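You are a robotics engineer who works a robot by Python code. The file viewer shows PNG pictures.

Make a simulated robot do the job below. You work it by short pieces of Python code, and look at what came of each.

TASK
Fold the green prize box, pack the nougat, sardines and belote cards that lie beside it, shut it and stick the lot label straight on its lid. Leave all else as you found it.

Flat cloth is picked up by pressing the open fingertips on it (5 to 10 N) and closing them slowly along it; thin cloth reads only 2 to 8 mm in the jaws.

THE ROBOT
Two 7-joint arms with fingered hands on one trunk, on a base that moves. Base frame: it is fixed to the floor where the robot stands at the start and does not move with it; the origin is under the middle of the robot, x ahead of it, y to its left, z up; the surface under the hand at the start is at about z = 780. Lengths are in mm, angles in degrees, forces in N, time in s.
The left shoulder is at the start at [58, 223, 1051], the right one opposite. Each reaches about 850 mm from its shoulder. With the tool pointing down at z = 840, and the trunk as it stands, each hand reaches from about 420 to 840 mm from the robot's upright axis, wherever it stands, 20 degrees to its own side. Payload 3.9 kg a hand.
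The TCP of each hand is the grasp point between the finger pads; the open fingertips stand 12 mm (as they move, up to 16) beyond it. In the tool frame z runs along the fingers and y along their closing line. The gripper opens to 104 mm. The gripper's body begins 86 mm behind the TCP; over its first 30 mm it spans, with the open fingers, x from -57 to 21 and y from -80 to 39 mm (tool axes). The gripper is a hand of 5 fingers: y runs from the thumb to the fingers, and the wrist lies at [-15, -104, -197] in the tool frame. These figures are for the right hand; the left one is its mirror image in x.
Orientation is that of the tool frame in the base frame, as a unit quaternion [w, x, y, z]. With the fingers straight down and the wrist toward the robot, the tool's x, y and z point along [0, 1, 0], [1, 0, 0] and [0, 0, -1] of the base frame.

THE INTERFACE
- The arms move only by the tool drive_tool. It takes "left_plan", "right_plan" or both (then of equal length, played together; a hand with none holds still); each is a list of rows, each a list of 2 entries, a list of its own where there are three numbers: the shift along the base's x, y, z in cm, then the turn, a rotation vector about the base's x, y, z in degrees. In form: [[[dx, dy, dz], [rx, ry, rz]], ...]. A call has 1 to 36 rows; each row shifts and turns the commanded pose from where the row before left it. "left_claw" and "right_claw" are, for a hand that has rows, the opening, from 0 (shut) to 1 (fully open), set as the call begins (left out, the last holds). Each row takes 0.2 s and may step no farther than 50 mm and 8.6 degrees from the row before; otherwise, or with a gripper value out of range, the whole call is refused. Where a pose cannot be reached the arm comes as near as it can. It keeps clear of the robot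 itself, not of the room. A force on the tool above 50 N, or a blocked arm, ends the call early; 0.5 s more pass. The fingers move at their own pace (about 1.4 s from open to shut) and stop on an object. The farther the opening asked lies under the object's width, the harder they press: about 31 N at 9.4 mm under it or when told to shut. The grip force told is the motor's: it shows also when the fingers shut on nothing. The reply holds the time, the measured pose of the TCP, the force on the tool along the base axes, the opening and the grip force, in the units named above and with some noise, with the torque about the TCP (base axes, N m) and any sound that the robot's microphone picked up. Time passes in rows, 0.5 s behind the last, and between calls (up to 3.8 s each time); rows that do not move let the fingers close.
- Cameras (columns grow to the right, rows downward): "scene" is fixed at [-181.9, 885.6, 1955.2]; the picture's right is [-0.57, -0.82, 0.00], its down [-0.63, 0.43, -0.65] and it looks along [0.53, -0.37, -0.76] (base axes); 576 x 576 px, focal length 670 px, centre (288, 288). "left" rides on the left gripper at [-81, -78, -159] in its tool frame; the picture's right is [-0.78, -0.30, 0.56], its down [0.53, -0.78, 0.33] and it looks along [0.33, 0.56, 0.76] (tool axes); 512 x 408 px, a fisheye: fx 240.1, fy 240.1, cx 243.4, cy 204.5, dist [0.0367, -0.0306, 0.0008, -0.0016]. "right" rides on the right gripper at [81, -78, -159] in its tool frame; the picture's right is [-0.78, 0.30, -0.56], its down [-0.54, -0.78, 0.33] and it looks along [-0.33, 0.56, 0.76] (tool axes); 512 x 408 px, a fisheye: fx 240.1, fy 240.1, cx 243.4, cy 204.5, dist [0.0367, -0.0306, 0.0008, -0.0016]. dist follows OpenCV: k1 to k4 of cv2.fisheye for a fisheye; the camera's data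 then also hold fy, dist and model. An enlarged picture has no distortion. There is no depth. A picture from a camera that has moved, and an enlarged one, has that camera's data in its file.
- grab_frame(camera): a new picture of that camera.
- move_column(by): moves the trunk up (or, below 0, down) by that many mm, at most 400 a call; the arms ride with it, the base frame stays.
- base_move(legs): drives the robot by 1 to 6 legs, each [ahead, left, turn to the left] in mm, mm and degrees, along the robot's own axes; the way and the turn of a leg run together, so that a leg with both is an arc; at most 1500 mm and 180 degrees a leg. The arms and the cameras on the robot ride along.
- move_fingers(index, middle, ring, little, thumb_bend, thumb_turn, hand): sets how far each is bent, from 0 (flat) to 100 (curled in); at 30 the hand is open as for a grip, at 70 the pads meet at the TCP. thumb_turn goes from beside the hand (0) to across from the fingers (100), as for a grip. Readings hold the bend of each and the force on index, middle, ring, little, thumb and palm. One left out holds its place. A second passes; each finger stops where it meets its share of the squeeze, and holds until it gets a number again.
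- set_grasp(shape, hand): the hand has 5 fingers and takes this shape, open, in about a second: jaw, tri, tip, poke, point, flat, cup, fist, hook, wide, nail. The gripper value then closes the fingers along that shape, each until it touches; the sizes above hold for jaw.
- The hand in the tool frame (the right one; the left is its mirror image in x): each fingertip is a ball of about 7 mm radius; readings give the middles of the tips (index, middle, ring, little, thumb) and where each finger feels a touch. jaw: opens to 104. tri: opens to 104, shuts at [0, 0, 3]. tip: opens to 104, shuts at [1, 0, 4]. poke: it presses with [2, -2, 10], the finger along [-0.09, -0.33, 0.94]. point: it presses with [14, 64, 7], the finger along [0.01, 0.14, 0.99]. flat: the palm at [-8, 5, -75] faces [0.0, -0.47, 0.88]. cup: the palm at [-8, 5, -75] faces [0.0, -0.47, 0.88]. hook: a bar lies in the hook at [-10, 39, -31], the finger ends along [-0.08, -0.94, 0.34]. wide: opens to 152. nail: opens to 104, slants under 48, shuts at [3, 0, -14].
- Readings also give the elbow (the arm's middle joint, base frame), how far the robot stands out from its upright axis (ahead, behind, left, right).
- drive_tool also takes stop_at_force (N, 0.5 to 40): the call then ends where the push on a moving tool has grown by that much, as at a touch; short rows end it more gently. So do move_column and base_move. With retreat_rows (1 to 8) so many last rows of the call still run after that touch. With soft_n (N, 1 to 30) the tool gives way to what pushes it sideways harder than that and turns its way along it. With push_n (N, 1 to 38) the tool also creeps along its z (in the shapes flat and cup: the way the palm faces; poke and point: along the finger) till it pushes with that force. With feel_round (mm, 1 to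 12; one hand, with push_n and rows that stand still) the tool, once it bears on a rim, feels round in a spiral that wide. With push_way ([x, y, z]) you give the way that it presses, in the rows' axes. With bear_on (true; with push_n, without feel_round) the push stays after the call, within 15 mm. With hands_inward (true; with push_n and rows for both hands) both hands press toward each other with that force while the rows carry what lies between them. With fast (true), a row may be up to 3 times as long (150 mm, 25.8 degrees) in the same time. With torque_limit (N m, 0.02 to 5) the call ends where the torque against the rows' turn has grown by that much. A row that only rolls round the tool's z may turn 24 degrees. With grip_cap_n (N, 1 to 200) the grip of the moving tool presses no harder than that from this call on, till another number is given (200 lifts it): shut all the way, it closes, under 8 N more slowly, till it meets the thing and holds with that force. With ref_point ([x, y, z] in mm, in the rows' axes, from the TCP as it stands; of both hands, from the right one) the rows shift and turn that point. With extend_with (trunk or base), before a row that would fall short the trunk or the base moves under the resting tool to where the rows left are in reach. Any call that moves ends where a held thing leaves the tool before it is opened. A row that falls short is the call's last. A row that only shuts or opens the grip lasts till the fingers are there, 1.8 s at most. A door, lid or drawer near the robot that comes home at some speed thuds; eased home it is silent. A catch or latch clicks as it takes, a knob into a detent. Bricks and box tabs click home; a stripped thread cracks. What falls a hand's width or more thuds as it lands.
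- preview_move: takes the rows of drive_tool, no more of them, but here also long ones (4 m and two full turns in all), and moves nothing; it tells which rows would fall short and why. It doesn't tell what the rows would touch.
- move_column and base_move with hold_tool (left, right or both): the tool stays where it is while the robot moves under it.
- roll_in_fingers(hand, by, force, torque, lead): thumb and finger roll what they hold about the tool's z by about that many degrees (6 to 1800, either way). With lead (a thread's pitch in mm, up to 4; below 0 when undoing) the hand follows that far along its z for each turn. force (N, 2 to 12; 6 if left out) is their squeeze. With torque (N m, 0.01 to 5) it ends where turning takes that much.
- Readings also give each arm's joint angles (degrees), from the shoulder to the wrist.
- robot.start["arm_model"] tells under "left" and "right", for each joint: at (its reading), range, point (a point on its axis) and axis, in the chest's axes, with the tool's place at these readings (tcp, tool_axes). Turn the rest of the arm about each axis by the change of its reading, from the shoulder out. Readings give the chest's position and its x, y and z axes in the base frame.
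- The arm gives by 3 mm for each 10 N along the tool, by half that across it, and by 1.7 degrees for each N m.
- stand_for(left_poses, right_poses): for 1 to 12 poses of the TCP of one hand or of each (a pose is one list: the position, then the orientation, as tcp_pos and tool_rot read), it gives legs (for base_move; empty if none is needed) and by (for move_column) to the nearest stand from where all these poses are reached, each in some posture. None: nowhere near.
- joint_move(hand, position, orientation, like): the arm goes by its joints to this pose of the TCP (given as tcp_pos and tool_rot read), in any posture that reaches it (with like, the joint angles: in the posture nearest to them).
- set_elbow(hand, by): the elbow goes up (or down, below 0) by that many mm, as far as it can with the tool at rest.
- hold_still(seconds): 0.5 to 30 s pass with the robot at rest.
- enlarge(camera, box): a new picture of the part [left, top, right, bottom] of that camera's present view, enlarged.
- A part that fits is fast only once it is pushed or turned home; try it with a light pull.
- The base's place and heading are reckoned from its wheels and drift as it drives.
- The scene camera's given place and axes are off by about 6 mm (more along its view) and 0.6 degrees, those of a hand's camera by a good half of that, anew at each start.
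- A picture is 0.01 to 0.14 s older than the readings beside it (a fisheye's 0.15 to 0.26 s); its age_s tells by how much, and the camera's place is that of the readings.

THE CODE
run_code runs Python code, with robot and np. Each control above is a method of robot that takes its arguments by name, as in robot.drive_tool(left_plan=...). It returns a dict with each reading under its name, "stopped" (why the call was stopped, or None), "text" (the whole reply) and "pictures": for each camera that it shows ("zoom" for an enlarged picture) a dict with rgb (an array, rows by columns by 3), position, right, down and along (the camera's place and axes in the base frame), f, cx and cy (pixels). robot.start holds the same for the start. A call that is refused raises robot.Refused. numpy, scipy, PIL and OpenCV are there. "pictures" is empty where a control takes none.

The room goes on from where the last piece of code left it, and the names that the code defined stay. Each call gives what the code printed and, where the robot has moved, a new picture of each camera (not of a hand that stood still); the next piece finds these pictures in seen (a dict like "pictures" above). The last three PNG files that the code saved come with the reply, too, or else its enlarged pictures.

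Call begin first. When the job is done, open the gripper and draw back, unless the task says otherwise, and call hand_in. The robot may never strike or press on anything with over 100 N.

Request:
begin()

```text
The code runs in /workdir/runs/start0.
time_s: 0.0
left_tcp_pos: [499.6, 226.1, 1028.7]
left_tool_rot: [-0.001, 0.707, 0.707, 0.0]
left_wrist_force: [0.3, 0.1, -0.5]
left_wrist_torque: [0.01, -0.02, -0.02]
left_opening: 103.8
left_grip_force: 0.1
left_shape: jaw
left_bend: [30.0, 30.0, 30.0, 30.0, 30.0, 97.0]
left_finger forces: [0.1, 0.1, 0.0, 0.0, 0.0, 0.0]
left_fingertips: [[-5.6, 58.5, 3.0], [10.6, 58.6, 4.2], [27.9, 60.2, -0.5], [43.8, 57.1, -18.8], [-0.6, -59.3, 2.2]]
left_joint angles: [88.4, 43.5, -38.6, 113.5, 62.9, -113.5, 48.7]
left_elbow: [301.4, 438.4, 1020.6]
right_tcp_pos: [506.5, -166.3, 981.3]
right_tool_rot: [0.0, 0.707, 0.707, 0.0]
right_wrist_force: [-0.3, 0.4, -0.8]
right_wrist_torque: [0.02, -0.03, -0.07]
right_opening: 103.4
right_grip_force: 0.1
right_shape: jaw
right_bend: [30.0, 30.0, 30.0, 30.0, 30.0, 97.0]
right_finger forces: [0.0, 0.0, 0.0, 0.0, 0.1, 0.0]
right_fingertips: [[6.3, 58.1, 3.6], [-11.5, 59.4, 4.0], [-27.5, 59.4, -0.2], [-43.2, 56.9, -19.2], [0.3, -59.5, 1.9]]
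right_joint angles: [87.2, 39.1, -48.5, 116.0, -121.7, 108.8, -122.4]
right_elbow: [318.2, -417.4, 1009.2]
trunk travel left (down, up): [-175.0, 216.0]
robot x, y, heading: [1.9, -0.1, -0.3]
stands out: [583.0, 423.0, 519.0, 495.0]
chest position: [21.9, -0.2, 1057.3]
chest axes: [[0.9857, 0.0, -0.1687], [0.0, 1.0, -0.0002], [0.1687, 0.0002, 0.9857]]
at 0 s; pictures: scene, right, left
```

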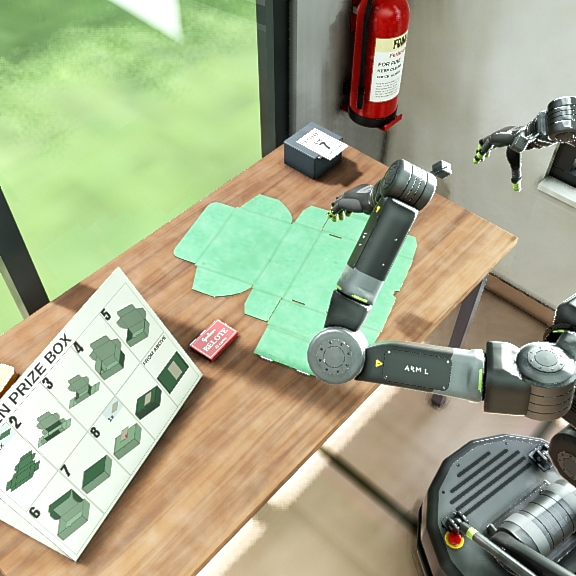

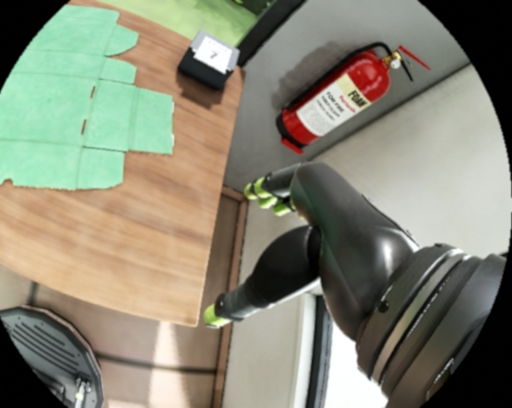

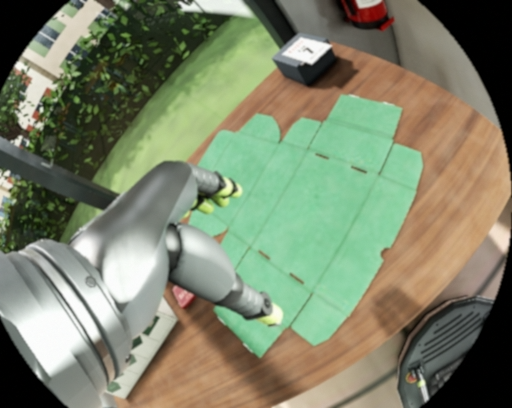

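```python
from PIL import Image
import cv2
def save(p,name):
    Image.fromarray(p['rgb']).save(name)
r=robot.enlarge(camera='scene',box=[0,260,210,570])
print(r['text'])
z=r['pictures']['zoom']; print(z['rgb'].shape,{k:v for k,v in z.items() if k!='rgb'})
save(z,'a.png')
r=robot.enlarge(camera='scene',box=[160,110,440,390]); save(r['pictures']['zoom'],'b.png')
print(robot.start.keys())
print(robot.start['arm_model'])
for k,p in robot.start['pictures'].items(): print(k,{k:v for k,v in p.items() if k!='rgb'})
```

```text
1.86 times; it has an f, cx and cy of its own
(576, 576, 3) {'position': array([-181.9,  885.6, 1955.2]), 'right': array([-0.5657, -0.8246,  0.    ]), 'down': array([-0.6289,  0.4314, -0.6468]), 'along': array([ 0.5334, -0.3659, -0.7626]), 'f': 1244.5, 'cx': 535.1, 'cy': 52.0, 'age_s': 0.051}
dict_keys(['stopped', 'text', 'time_s', 'left_tcp_pos', 'left_tool_rot', 'left_wrist_force', 'left_wrist_torque', 'left_opening', 'left_grip_force', 'left_shape', 'left_bend', 'left_finger forces', 'left_fingertips', 'left_joint angles', 'left_elbow', 'right_tcp_pos', 'right_tool_rot', 'right_wrist_force', 'right_wrist_torque', 'right_opening', 'right_grip_force', 'right_shape', 'right_bend', 'right_finger forces', 'right_fingertips', 'right_joint angles', 'right_elbow', 'trunk travel left (down, up)', 'robot x, y, heading', 'stands out', 'chest position', 'chest axes', 'pictures', 'arm_model'])
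{'left': {'at': [88.38, 43.49, -38.61, 113.46, 62.94, -113.5, 48.73], 'range': [[-66.0, 170.0], [-23.0, 147.0], [-147.0, 147.0], [2.0, 144.0], [-164.0, 164.0], [-115.0, 115.0], [-172.0, 172.0]], 'point': [[37.6, 153.3, 0.4], [37.6, 222.8, 0.4], [108.9, 290.5, -1.4], [284.2, 439.2, 9.7], [313.1, 381.5, 84.5], [338.5, 239.8, 231.3], [378.6, 239.8, 193.6]], 'axis': [[0.0, -1.0, -0.0002], [0.026, -0.0002, 0.9997], [-0.7252, -0.6883, 0.0187], [0.5214, -0.5667, -0.6379], [-0.1238, 0.6894, -0.7137], [-0.5147, -0.6595, -0.5479], [-0.7287, -0.0003, 0.6849]], 'slides': [False, False, False, False, False, False, False], 'tcp': [474.9, 224.8, 54.6], 'tool_axes': [[-0.0001, 1.0, 0.0003], [0.9855, 0.0001, 0.1698], [0.1698, 0.0003, -0.9855]]}, 'right': {'at': [87.24, 39.14, -48.54, 115.98, -121.72, 108.82, -122.43], 'range': [[-66.0, 170.0], [-23.0, 147.0], [-147.0, 147.0], [2.0, 144.0], [-164.0, 164.0], [-115.0, 115.0], [-172.0, 172.0]], 'point': [[37.6, -153.8, 0.3], [37.7, -223.3, 0.3], [113.8, -285.3, -3.2], [301.5, -418.4, 1.4], [330.8, -347.4, 63.5], [354.0, -183.1, 185.0], [394.0, -183.1, 147.3]], 'axis': [[0.0, -1.0, -0.0002], [-0.046, 0.0002, -0.9989], [0.7748, -0.6312, -0.0358], [-0.383, -0.5137, 0.7677], [0.1127, 0.7989, 0.5908], [-0.5785, 0.5362, -0.6147], [0.7283, 0.0002, -0.6853]], 'slides': [False, False, False, False, False, False, False], 'tcp': [490.3, -168.1, 8.3], 'tool_axes': [[-0.0002, 1.0, 0.0001], [0.9856, 0.0001, 0.1692], [0.1692, 0.0002, -0.9856]]}}
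scene {'position': array([-181.9,  885.6, 1955.2]), 'right': array([-0.5657, -0.8246,  0.    ]), 'down': array([-0.6289,  0.4314, -0.6468]), 'along': array([ 0.5334, -0.3659, -0.7626]), 'f': 669.8, 'cx': 288.0, 'cy': 288.0, 'age_s': 0.051}
right {'position': array([ 427.8,  -85.4, 1139.1]), 'right': array([ 0.2964, -0.7763,  0.5563]), 'down': array([-0.7781, -0.5341, -0.3306]), 'along': array([ 0.5538, -0.3349, -0.7623]), 'f': 240.1, 'cx': 243.4, 'cy': 204.5, 'fy': 240.1, 'dist': array([ 0.0367, -0.0306,  0.0008, -0.0016]), 'model': 'fisheye', 'age_s': 0.184}
left {'position': array([ 422.4,  144.4, 1186.8]), 'right': array([-0.2961, -0.7767, -0.5559]), 'down': array([-0.7789,  0.5332, -0.3301]), 'along': array([ 0.5529,  0.3353, -0.7629]), 'f': 240.1, 'cx': 243.4, 'cy': 204.5, 'fy': 240.1, 'dist': array([ 0.0367, -0.0306,  0.0008, -0.0016]), 'model': 'fisheye', 'age_s': 0.174}
at 0 s; pictures: a.png, b.png
```

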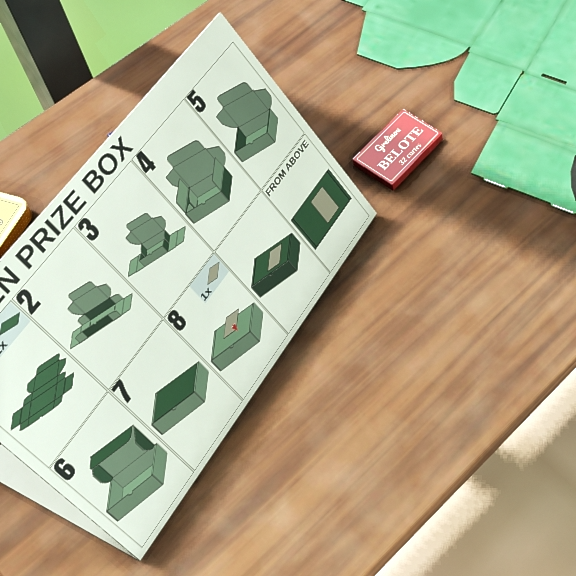

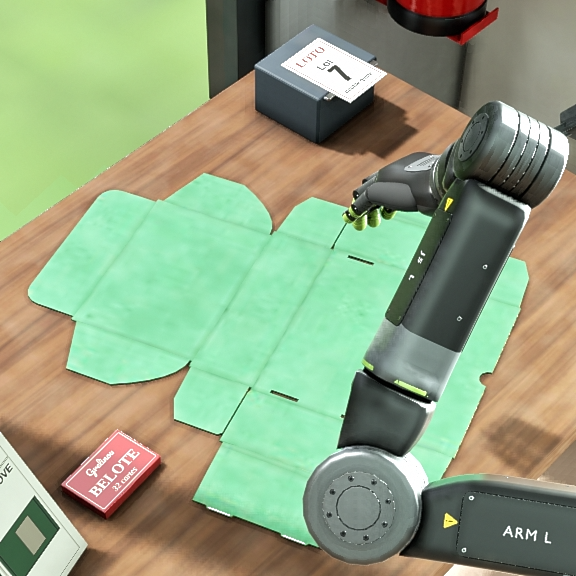

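```python
ims=[]
for i,b in enumerate([[0,350,130,480],[60,280,190,410],[30,420,160,550],[100,340,210,450]]):
    r=robot.enlarge(camera='scene',box=b); ims.append(r['pictures']['zoom']['rgb'])
Image.fromarray(np.hstack(ims[:2])).save('a.png')
Image.fromarray(np.hstack(ims[2:])).save('b.png')
```

```text
at 0 s; pictures: a.png, b.png
```

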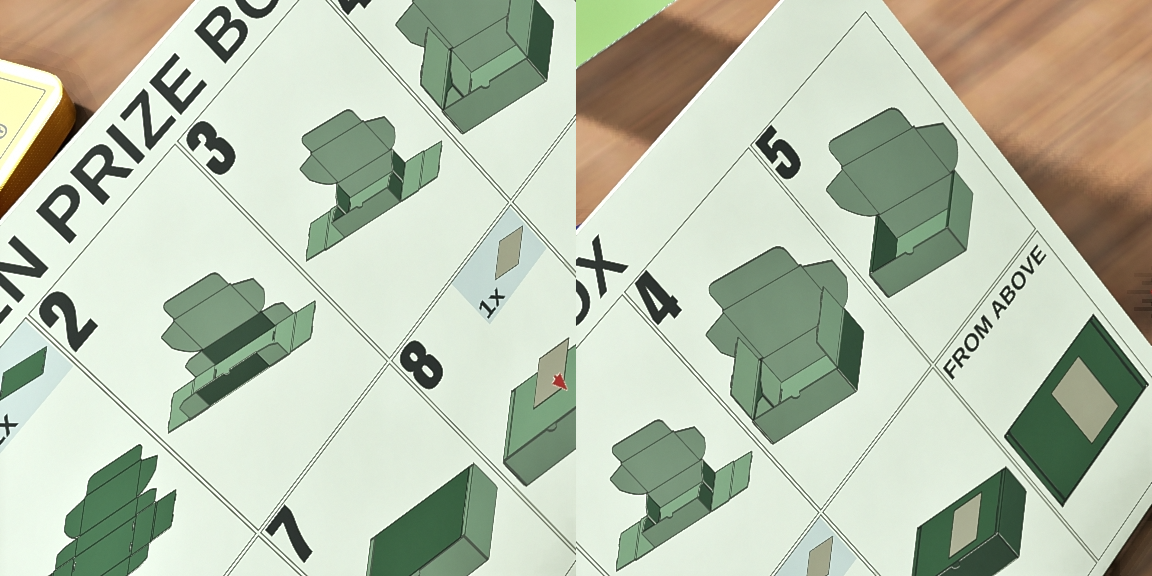

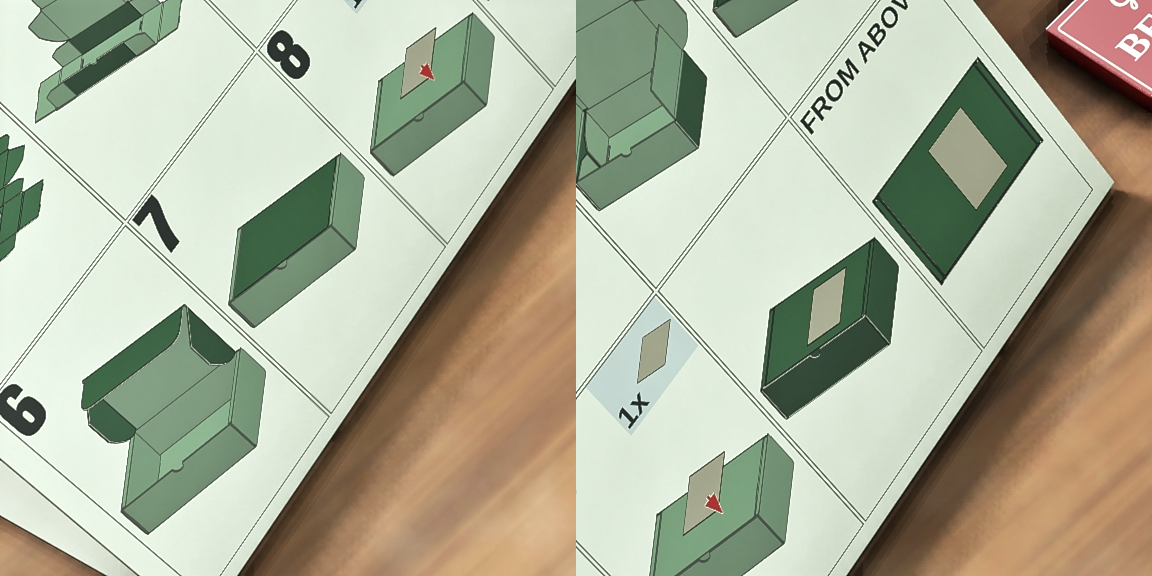

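```python
from scipy.spatial.transform import Rotation as Rot
def proj(p,P):
    P=np.asarray(P,float); d=P-p['position']
    x=d@p['right']; y=d@p['down']; z=d@p['along']
    if p.get('model')=='fisheye':
        r=np.hypot(x,y); th=np.arctan2(r,z); k=p['dist']
        td=th*(1+k[0]*th**2+k[1]*th**4+k[2]*th**6+k[3]*th**8)
        s=td/np.maximum(r,1e-9)
        u=p['cx']+p['f']*x*s; v=p['cy']+p['fy']*y*s
        u=np.where(th<1.35,u,-1e4)
        return np.stack([u,v],-1)
    u=np.where(z>1,p['cx']+p['f']*x/z,-1e4)
    return np.stack([u,p['cy']+p['f']*y/z],-1)
def ray(p,u,v):
    if p.get('model')=='fisheye':
        a=(u-p['cx'])/p['f']; b=(v-p['cy'])/p['fy']; td=np.hypot(a,b); k=p['dist']; th=td
        for _ in range(20):
            th=td/(1+k[0]*th**2+k[1]*th**4+k[2]*th**6+k[3]*th**8)
        s=np.sin(th)/max(td,1e-9)
        d=a*s*p['right']+b*s*p['down']+np.cos(th)*p['along']
    else:
        d=(u-p['cx'])/p['f']*p['right']+(v-p['cy'])/p['f']*p['down']+p['along']
    return d/np.linalg.norm(d)
def hit(p,u,v,z=780):
    d=ray(p,u,v); return p['position']+d*(z-p['position'][2])/d[2]
def tri(obs):
    A=np.zeros((3,3));b=np.zeros(3)
    for p,u,v in obs:
        d=ray(p,u,v);M=np.eye(3)-np.outer(d,d);A+=M;b+=M@p['position']
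    X=np.linalg.solve(A,b)
    return X,[np.linalg.norm(np.cross(X-p['position'],ray(p,u,v))) for p,u,v in obs]
def ortho(ps,xr,yr,z=780,s=1.0,grid=50):
    # image up = +x, image left = +y
    if isinstance(ps,dict): ps=[ps]
    xs=np.arange(xr[1],xr[0],-1/s); ys=np.arange(yr[1],yr[0],-1/s)
    X,Y=np.meshgrid(xs,ys,indexing='ij'); P=np.stack([X,Y,np.full_like(X,z)],-1)
    out=np.zeros(X.shape+(3,),np.uint8)
    for p in ps:
        uv=proj(p,P).astype(np.float32); h,w=p['rgb'].shape[:2]
        uv=uv-0.5
        m=(uv[...,0]>=0)&(uv[...,0]<w-1)&(uv[...,1]>=0)&(uv[...,1]<h-1)
        im=cv2.remap(np.ascontiguousarray(p['rgb']),uv[...,0],uv[...,1],cv2.INTER_CUBIC)
        out[m]=im[m]
    if grid:
        for x in np.arange(np.ceil(xr[0]/grid)*grid,xr[1],grid):
            r_=int(round((xr[1]-x)*s))
            cv2.putText(out,str(int(x)),(2,r_+4),0,0.4,(255,255,0),1)
            for y in np.arange(np.ceil(yr[0]/grid)*grid,yr[1],grid):
                c=int(round((yr[1]-y)*s)); cv2.drawMarker(out,(c,r_),(0,0,255),cv2.MARKER_CROSS,5,1)
        for y in np.arange(np.ceil(yr[0]/grid)*grid,yr[1],grid):
            c=int(round((yr[1]-y)*s)); cv2.putText(out,str(int(y)),(c-12,12),0,0.4,(255,255,0),1)
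    return out
def zoom(cam,box): return robot.enlarge(camera=cam,box=[int(b) for b in box])['pictures']['zoom']
def sv(a,n): Image.fromarray(a).save(n)
ps=[robot.start['pictures']['scene']]
for l in range(0,540,135):
    for t in range(100,500,135):
        ps.append(zoom('scene',[l,t,min(l+144,576),min(576,t+144)]))
sv(ortho(ps,(250,1000),(-200,1100),s=1.0),'a.png')
# board
src=np.float32([[120,267],[202,377],[77,559],[-55,445]])
tiles=[zoom('scene',[l,t,l+110,t+110]) for l in (0,100) for t in (260,360,460)]
S=5; big=np.zeros((320*S,215*S,3),np.uint8)
i=0
for l in (0,100):
    for t in (260,360,460):
        big[(t-260)*S:(t-260+110)*S,l*S:(l+110)*S]=cv2.resize(tiles[i]['rgb'],(110*S,110*S),interpolation=cv2.INTER_AREA); i+=1
H=cv2.getPerspectiveTransform((src-np.float32([0,260]))*S,np.float32([[1500,0],[1500,1000],[0,1000],[0,0]]))
sv(cv2.warpPerspective(big,H,(1500,1000),flags=cv2.INTER_CUBIC),'b.png')
```

```text
at 0 s; pictures: a.png, b.png
```

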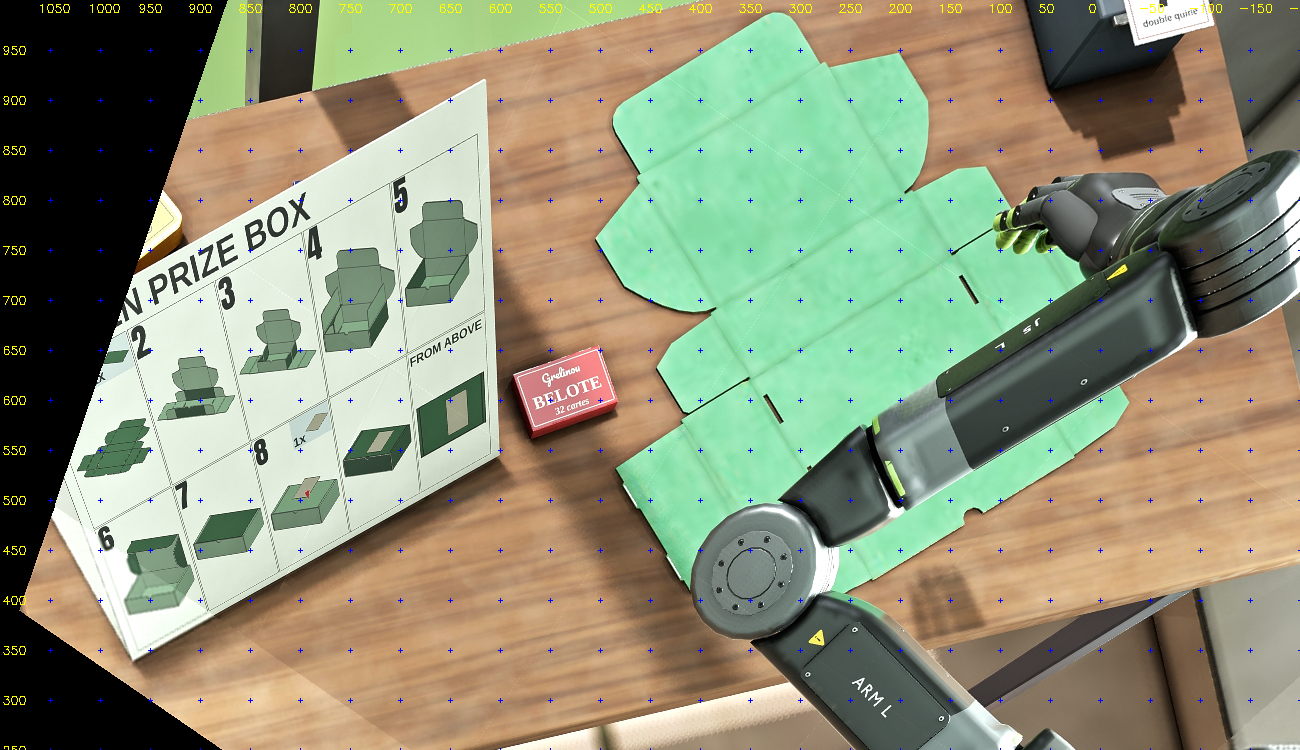

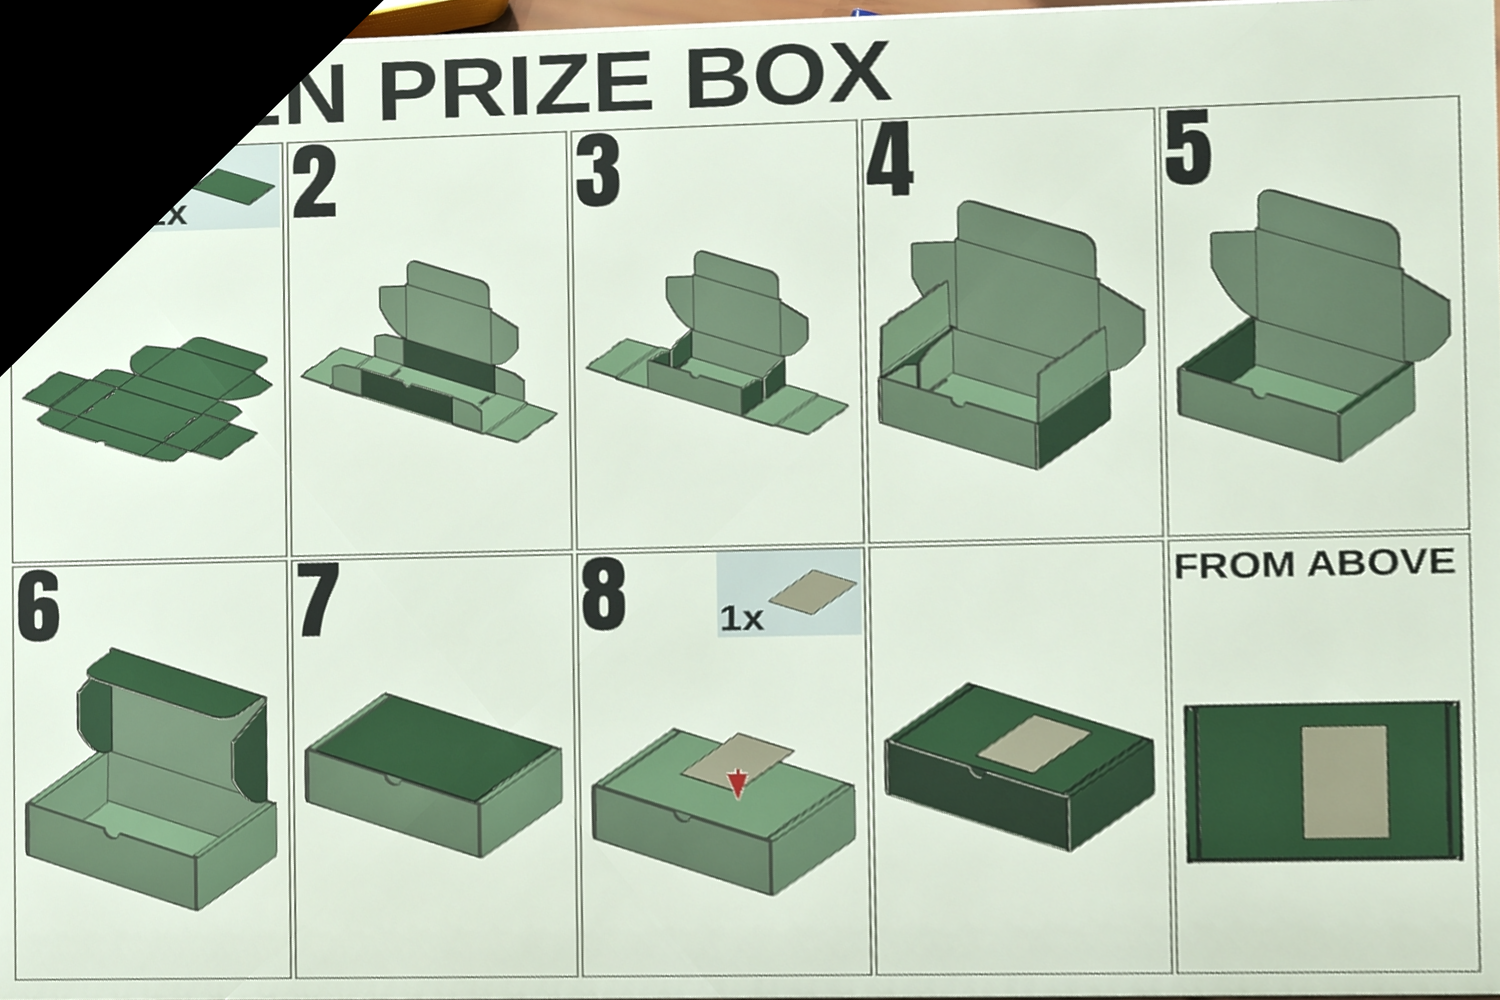

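```python
import time
S_={'r':robot.start}
def q2R(q): return Rot.from_quat([q[1],q[2],q[3],q[0]]).as_matrix()
def R2q(R):
    q=Rot.from_matrix(R).as_quat(); return [float(q[3]),float(q[0]),float(q[1]),float(q[2])]
def upd(r):
    if 'left_tcp_pos' in r: S_['r']=r
    return r
def pose(h):
    r=S_['r']; return np.array(r[h+'_tcp_pos'],float),q2R(r[h+'_tool_rot'])
def rv(v): return Rot.from_rotvec(np.radians(np.asarray(v,float))).as_matrix()
RD=np.array([[0,1,0],[1,0,0],[0,0,-1.]]).T
def rows_to(p0,R0,p1,R1,step=40,ang=8,n=None):
    dp=np.asarray(p1,float)-p0; dr=np.degrees(Rot.from_matrix(R1@R0.T).as_rotvec())
    if n is None: n=int(max(1,np.ceil(np.linalg.norm(dp)/step),np.ceil(np.linalg.norm(dr)/ang)))
    return [[(dp/n/10).tolist(),(dr/n).tolist()] for _ in range(n)]
def brief(r,hs=('left','right')):
    s='t=%.1f stop=%s'%(r['time_s'],r['stopped'])
    for h in hs:
        s+='\n  %s p=%s F=%s op=%s ff=%s'%(h[0],np.round(r[h+'_tcp_pos'],1).tolist(),np.round(r[h+'_wrist_force'],1).tolist(),r[h+'_opening'],np.round(r[h+'_finger forces'],1).tolist())
    print(s)
print(robot.preview_move(left_plan=rows_to(*pose('left'),[620,520,1150],rv([0,0,30])@RD))['text'])
```

```text
every row is in reach
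left fingertips at the last pose, as now bent (base frame): [[673.0, 543.0, 1148.0], [665.0, 558.0, 1147.0], [658.0, 574.0, 1151.0], [647.0, 585.0, 1170.0], [569.0, 490.0, 1149.0]]
at 0 s; pictures: scene
```

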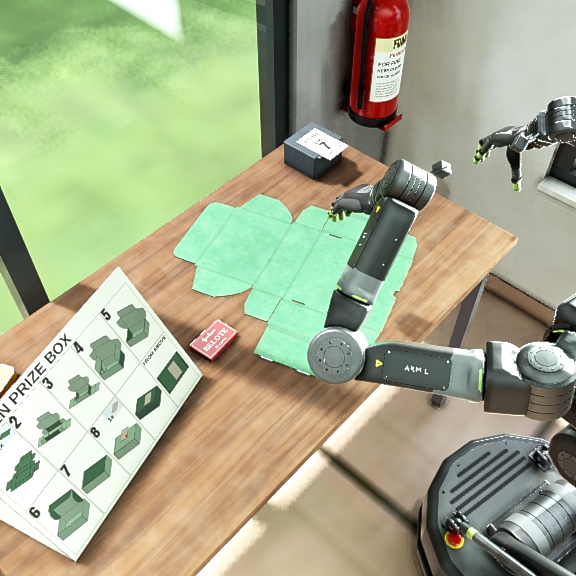

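```python
def drive(h,rows,claw=None,**kw):
    a={h+'_plan':rows}
    if claw is not None: a[h+'_claw']=claw
    return upd(robot.drive_tool(**a,**kw))
def go(h,p=None,R=None,step=40,ang=8,claw=None,n=None,show=True,**kw):
    p0,R0=pose(h)
    rows=rows_to(p0,R0,p0 if p is None else p,R0 if R is None else R,step,ang,n)
    while rows:
        r=drive(h,rows[:36],claw,**kw); rows=rows[36:]
        if r['stopped']: break
    if show: brief(r,(h,))
    return r
r=go('left',[600,470,1170],rv([0,0,15])@RD)
print(r['text'])
```

```text
t=2.8 stop=None
  l p=[597.8, 470.1, 1170.0] F=[-0.2, -0.6, -0.1] op=103.8 ff=[0.1, 0.0, 0.0, 0.1, 0.0, 0.1]
time_s: 2.8
left_tcp_pos: [597.8, 470.1, 1170.0]
left_tool_rot: [0.0, 0.61, 0.793, -0.002]
left_wrist_force: [-0.2, -0.6, -0.1]
left_wrist_torque: [0.0, -0.02, 0.01]
left_opening: 103.8
left_grip_force: 0.1
left_shape: jaw
left_bend: [30.0, 30.0, 30.0, 30.0, 30.0, 97.0]
left_finger forces: [0.1, 0.0, 0.0, 0.1, 0.0, 0.1]
left_fingertips: [[-5.6, 58.5, 3.0], [10.6, 58.6, 4.2], [27.9, 60.2, -0.5], [43.8, 57.1, -18.8], [-0.6, -59.3, 2.2]]
left_joint angles: [120.6, 44.5, -54.0, 50.9, 56.1, -102.0, 10.5]
left_elbow: [283.5, 440.8, 1151.3]
right_tcp_pos: [506.6, -165.8, 981.4]
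right_tool_rot: [0.001, 0.707, 0.707, -0.001]
right_wrist_force: [-0.2, -0.7, 0.1]
right_wrist_torque: [0.0, -0.01, 0.05]
right_opening: 103.4
right_grip_force: 0.0
right_shape: jaw
right_bend: [30.0, 30.0, 30.0, 30.0, 30.0, 97.0]
right_finger forces: [0.0, 0.0, 0.0, 0.1, 0.1, 0.1]
right_fingertips: [[6.3, 58.1, 3.6], [-11.5, 59.4, 4.0], [-27.5, 59.4, -0.2], [-43.2, 56.9, -19.2], [0.3, -59.5, 1.9]]
right_joint angles: [87.2, 39.1, -48.6, 116.0, -121.7, 108.8, -122.4]
right_elbow: [318.8, -417.1, 1006.8]
left joints allow a turn about the tool's z of: [40.0, -70.0]
trunk travel left (down, up): [-175.0, 216.0]
robot x, y, heading: [1.9, -0.1, -0.3]
stands out: [671.0, 423.0, 537.0, 495.0]
chest position: [20.8, -0.2, 1056.8]
chest axes: [[0.9858, -0.0001, -0.1681], [0.0, 1.0, -0.0007], [0.1681, 0.0007, 0.9858]]
at 3 s; pictures: scene, left
```

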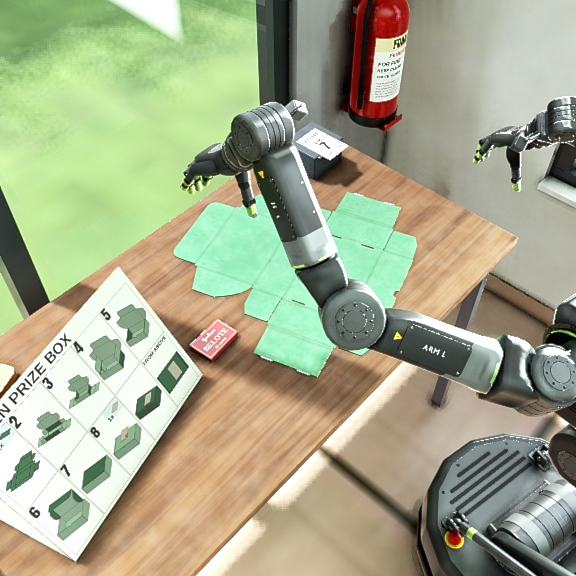

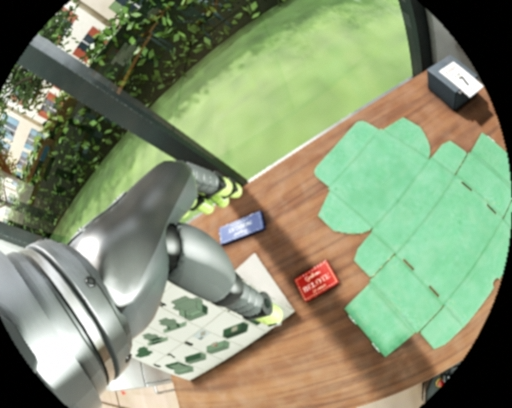

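```python
print(robot.preview_move(left_plan=rows_to(*pose('left'),[560,560,1200],rv([0,0,55])@RD))['text'])
r=go('left',[560,560,1200],rv([0,0,55])@RD)
p=r['pictures']['left']
sv(ortho(p,(300,1100),(200,1300),s=1.0),'a.png')
```

```text
every row is in reach
left fingertips at the last pose, as now bent (base frame): [[599.0, 603.0, 1199.0], [586.0, 614.0, 1198.0], [573.0, 624.0, 1202.0], [559.0, 630.0, 1221.0], [527.0, 511.0, 1199.0]]
t=4.3 stop=None
  l p=[560.8, 559.3, 1201.0] F=[-0.1, 0.6, -0.5] op=103.8 ff=[0.0, 0.0, 0.0, 0.1, 0.0, 0.1]
Traceback (most recent call last):
  File "code6", line 4, in <module>
    p=r['pictures']['left']
      ~~~~~~~~~~~~~^^^^^^^^
KeyError: 'left'
at 4 s; pictures: scene, left
```

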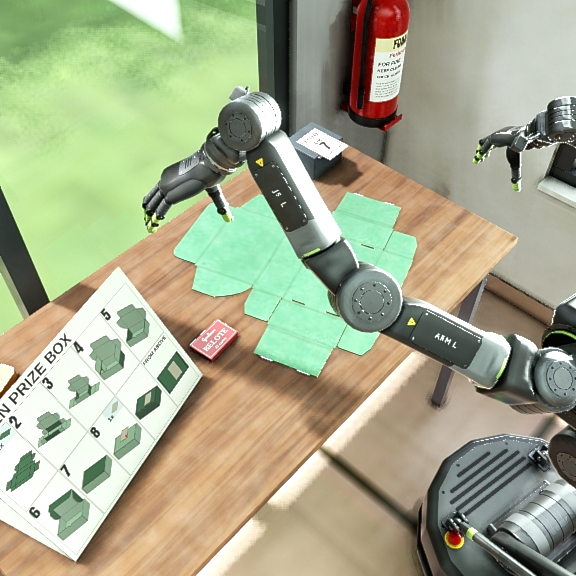

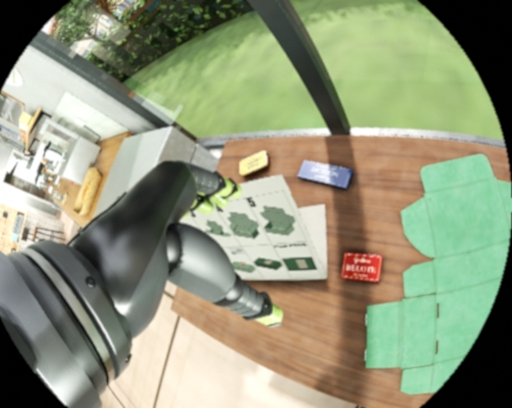

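```python
def grab(c): return robot.grab_frame(camera=c)['pictures'][c]
p=grab('left')
z1=zoom('left',[225,120,370,230]); z2=zoom('left',[290,140,420,300])
sv(np.hstack([z1['rgb'],z2['rgb']]),'b.png')
sv(ortho([p,z1,z2],(300,1100),(200,1300),s=1.0),'a.png')
print(z1['rgb'].shape,{k:v for k,v in z1.items() if k!='rgb'})
```

```text
(512, 512, 3) {'position': array([ 582.4,  449.6, 1357.8]), 'right': array([ 0.469 , -0.6845, -0.5581]), 'down': array([-0.8824, -0.3358, -0.3297]), 'along': array([ 0.0384,  0.6471, -0.7615]), 'f': 749.2, 'cx': 59.5, 'cy': 363.1, 'age_s': 0.169}
at 4 s; pictures: b.png, a.png
```

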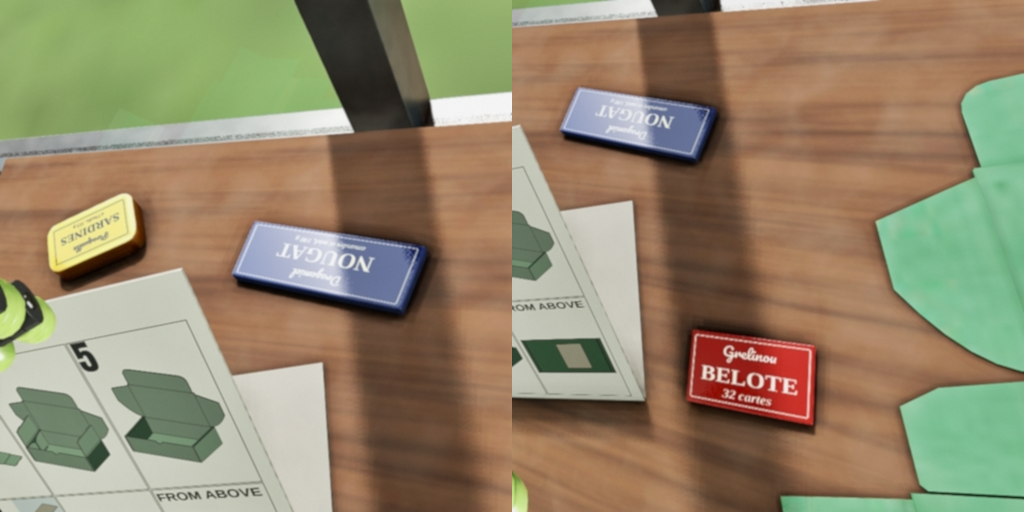

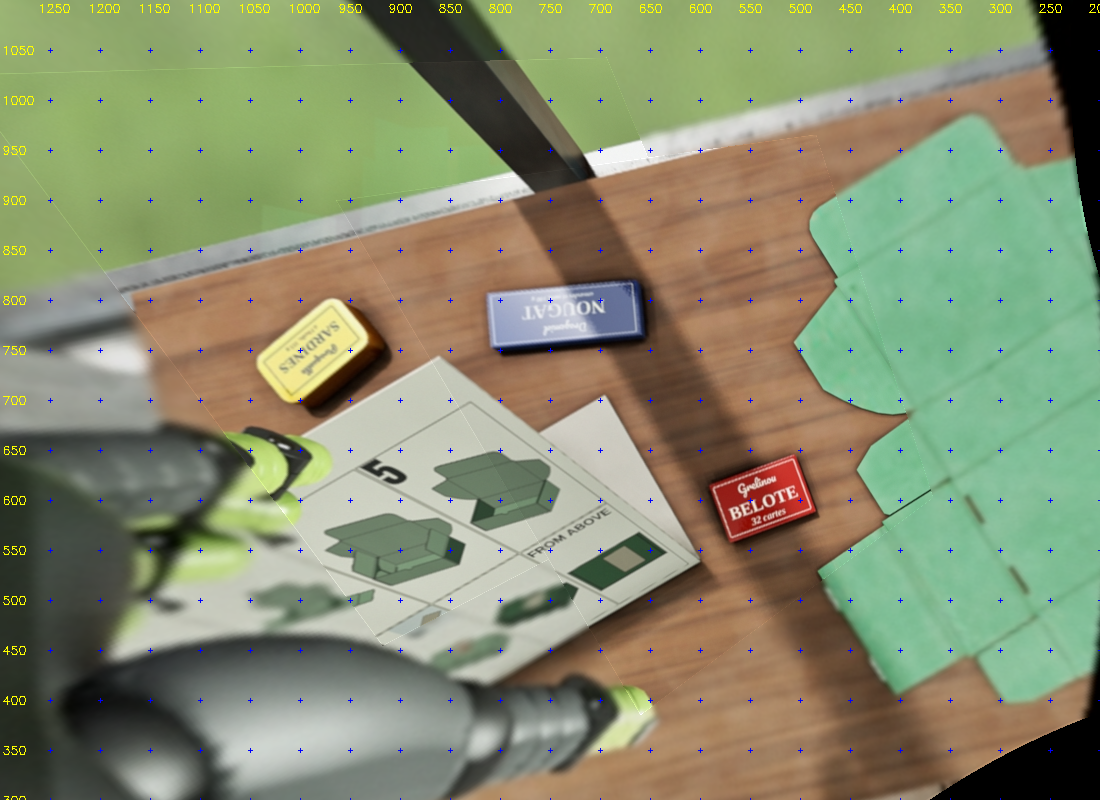

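```python
pL0=p
print('board top',tri([(robot.start['pictures']['scene'],120,267),(z1,181,269)]))
r=go('left',[520,260,1120],rv([0,0,10])@RD)
p=grab('left')
def tiles(cam,boxes): return [zoom(cam,b) for b in boxes]
ps=[p]+tiles('left',[[l,t,l+120,t+120] for l in (170,270,370) for t in (60,160,260)])
sv(ortho(ps,(330,1030),(-100,550),s=1.6),'a.png')
```

```text
board top (array([ 669.9957581 ,  673.63222037, 1044.514596  ]), [np.float64(0.6230988992493647), np.float64(0.6230988992490746)])
t=6.9 stop=None
  l p=[520.8, 259.3, 1122.3] F=[-0.4, -0.2, 0.0] op=103.8 ff=[0.0, 0.0, 0.0, 0.1, 0.0, 0.1]
at 7 s; pictures: scene, left, a.png
```

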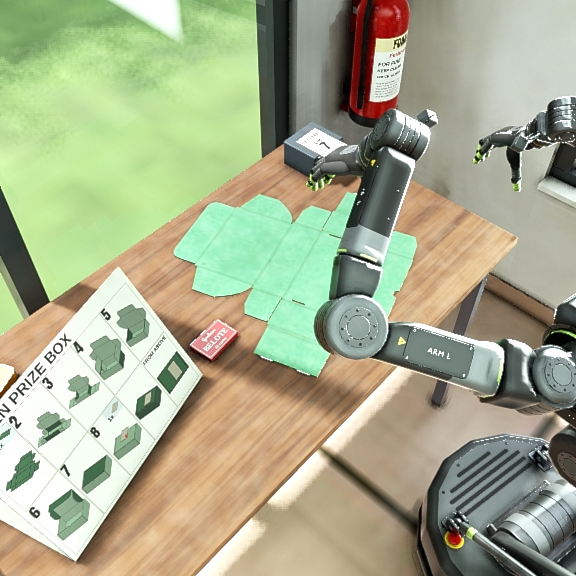

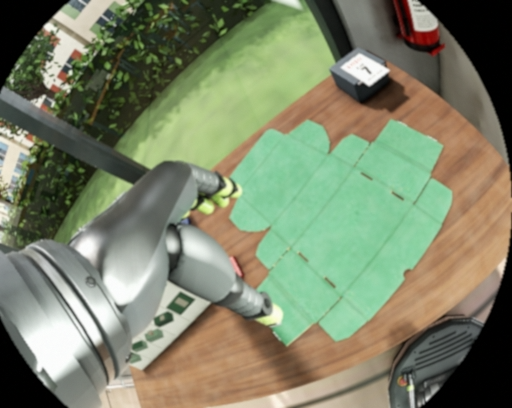

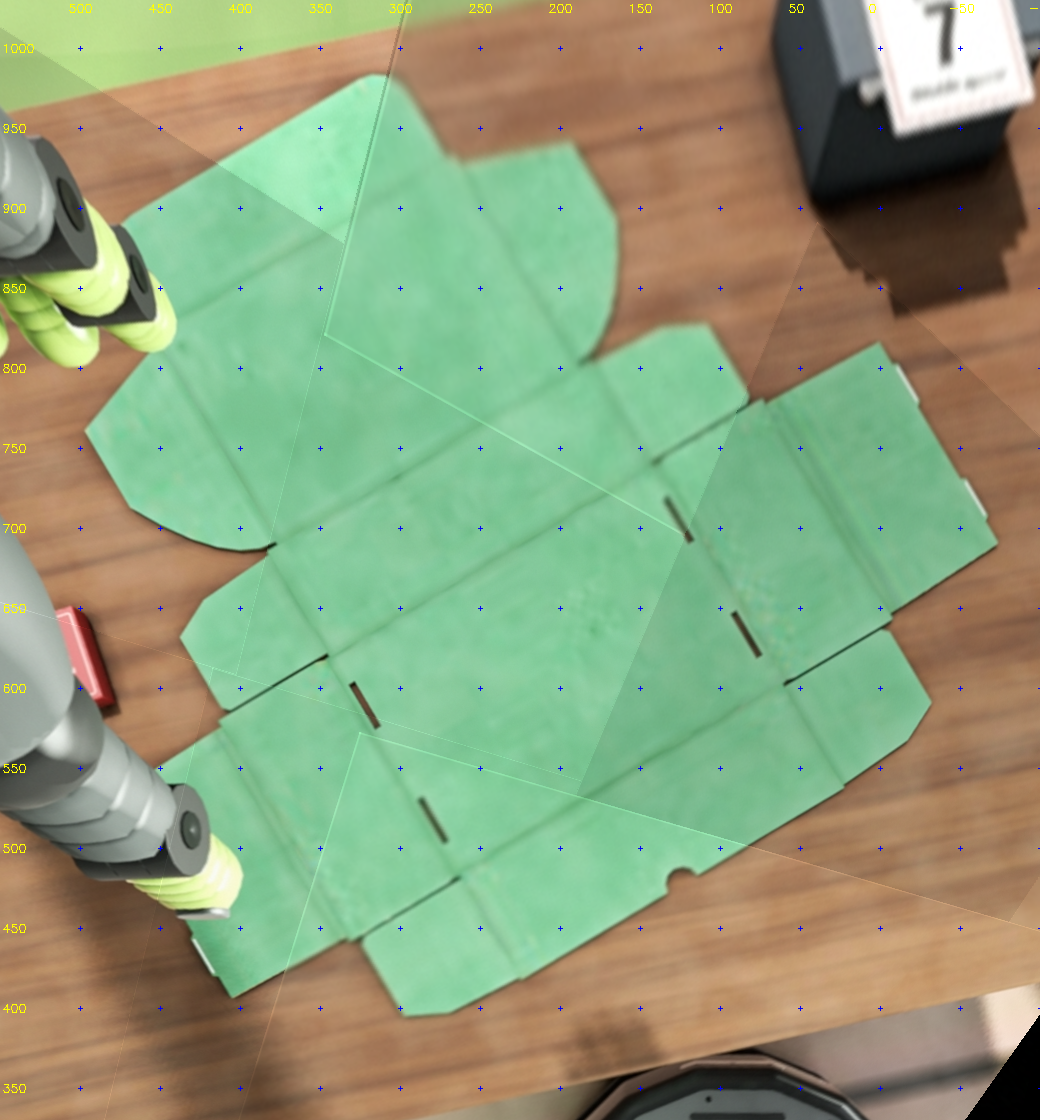

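```python
def orthoF(ps,O,ang,ur,vr,z=780,s=1.0,grid=50):
    # frame: u ahead (up in image), v left
    if isinstance(ps,dict): ps=[ps]
    Rz=rv([0,0,ang]); qs=[]
    for p in ps:
        q=dict(p); q['position']=Rz.T@(p['position']-np.array([O[0],O[1],0.]))
        for k in ('right','down','along'): q[k]=Rz.T@p[k]
        qs.append(q)
    return ortho(qs,ur,vr,z,s,grid)
O=np.array([611.3,201.9]); A=30.6
im=orthoF(ps,O,A,(-180,400),(-300,300),z=782,s=2,grid=20)
sv(im,'a.png')
z=zoom('left',[330,110,460,240]); z2=zoom('left',[250,240,380,370])
sv(np.hstack([z['rgb'],z2['rgb']]),'b.png')
```

```text
at 7 s; pictures: a.png, b.png
```

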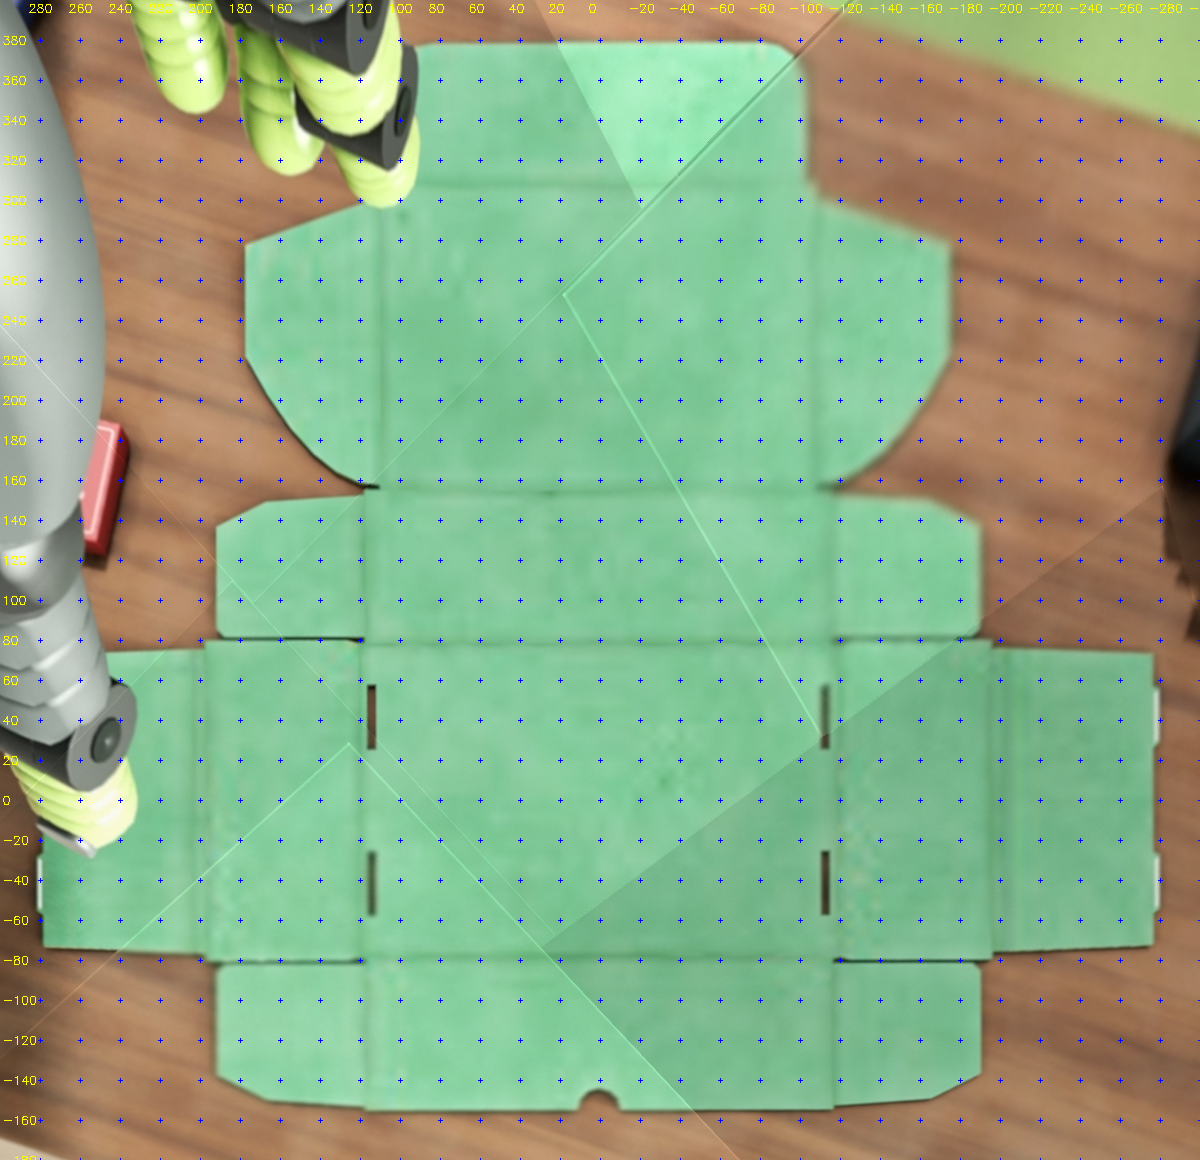

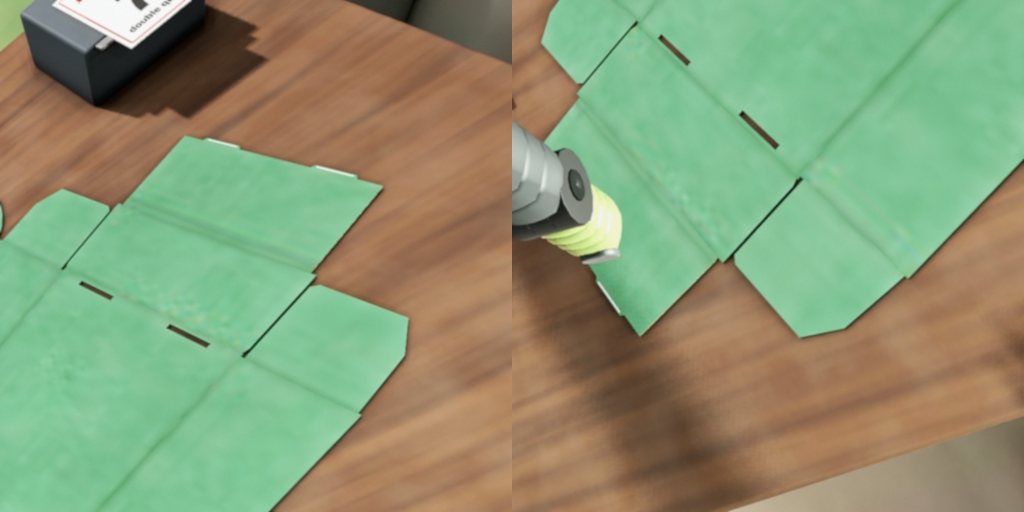

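```python
sc=robot.start['pictures']['scene']
def T2(P,a=11.2):
    return np.round(rv([0,0,-a])@P)
for n,(u,v,z) in dict(corner=(518,238,780),near=(200,570,780),far=(288,146,780),far2=(0,335,780),leg=(437,404,0),skirt1=(492,291,0),skirt2=(548,318,0),ext=(385,125,900)).items():
    P=hit(sc,u,v,z); print(n,np.round(P),T2(P))
pr=robot.start['pictures']['right']
print('ext bottom',tri([(sc,392,124),(pr,291,146)]))
z=zoom('scene',[400,180,576,576]); sv(z['rgb'],'a.png')
z=zoom('scene',[275,112,365,192]); sv(z['rgb'],'b.png')
```

```text
corner [ 453. -235.  780.] [ 399. -319.  780.]
near [208. 799. 780.] [359. 744. 780.]
far [1071.   26.  780.] [1056. -182.  780.]
far2 [884. 913. 780.] [1044.  724.  780.]
leg [ 486. -175.    0.] [ 442. -266.    0.]
skirt1 [ 733. -686.   -0.] [ 586. -815.   -0.]
skirt2 [ 524. -761.    0.] [ 366. -848.    0.]
ext [ 872. -144.  900.] [ 828. -310.  900.]
ext bottom (array([1077.57810826, -373.88332143,  685.53441104]), [np.float64(0.29711207663829603), np.float64(0.2971120766383556)])
at 7 s; pictures: a.png, b.png
```

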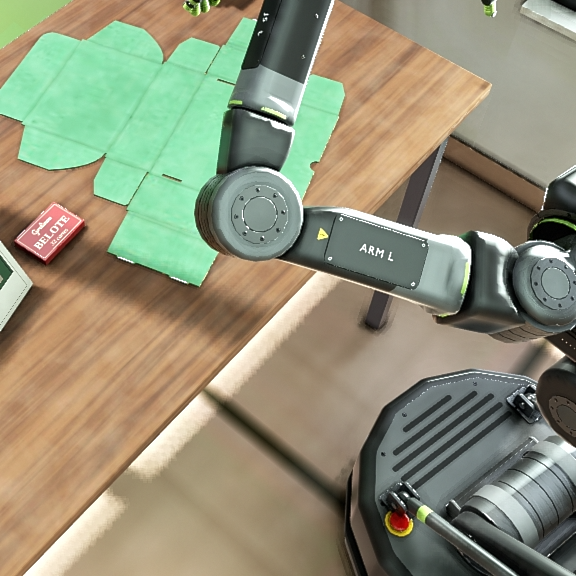

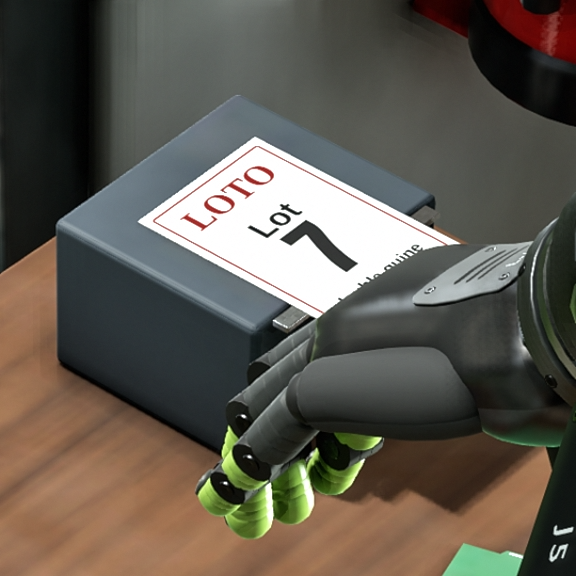

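```python
r=upd(robot.base_move(legs=[[76,-113,0],[0,0,30.9]]))
print(r['text'])
```

```text
time_s: 9.9
left_tcp_pos: [380.5, 382.3, 1121.6]
left_tool_rot: [0.001, 0.408, 0.913, 0.002]
left_wrist_force: [-0.4, 1.3, -0.7]
left_wrist_torque: [-0.05, 0.02, 0.02]
left_opening: 103.8
left_grip_force: 0.1
left_shape: jaw
left_bend: [30.0, 30.0, 30.0, 30.0, 30.0, 97.0]
left_finger forces: [0.1, 0.0, 0.0, 0.0, 0.0, 0.0]
left_fingertips: [[-5.6, 58.5, 3.0], [10.6, 58.6, 4.2], [27.9, 60.2, -0.5], [43.8, 57.1, -18.8], [-0.6, -59.3, 2.2]]
left_joint angles: [124.7, 49.3, -72.9, 97.1, 79.2, -103.0, 53.2]
left_elbow: [54.5, 415.5, 1153.1]
right_tcp_pos: [595.2, 13.2, 980.1]
right_tool_rot: [-0.001, 0.485, 0.875, -0.002]
right_wrist_force: [-0.3, 0.1, 0.3]
right_wrist_torque: [0.02, 0.03, -0.01]
right_opening: 103.4
right_grip_force: 0.0
right_shape: jaw
right_bend: [30.0, 30.0, 30.0, 30.0, 30.0, 97.0]
right_finger forces: [0.0, 0.1, 0.1, 0.0, 0.0, 0.0]
right_fingertips: [[6.3, 58.1, 3.6], [-11.5, 59.4, 4.0], [-27.5, 59.4, -0.2], [-43.2, 56.9, -19.2], [0.3, -59.5, 1.9]]
right_joint angles: [87.3, 39.0, -48.3, 115.9, -121.7, 109.1, -122.6]
right_elbow: [567.1, -297.4, 1007.9]
trunk travel left (down, up): [-174.0, 217.0]
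robot x, y, heading: [79.2, -112.6, 31.8]
stands out: [596.0, 424.0, 534.0, 494.0]
chest position: [94.1, -102.9, 1056.8]
chest axes: [[0.835, 0.5234, -0.1698], [-0.5311, 0.8473, -0.0001], [0.1438, 0.0903, 0.9855]]
at 10 s; pictures: scene, right, left
```

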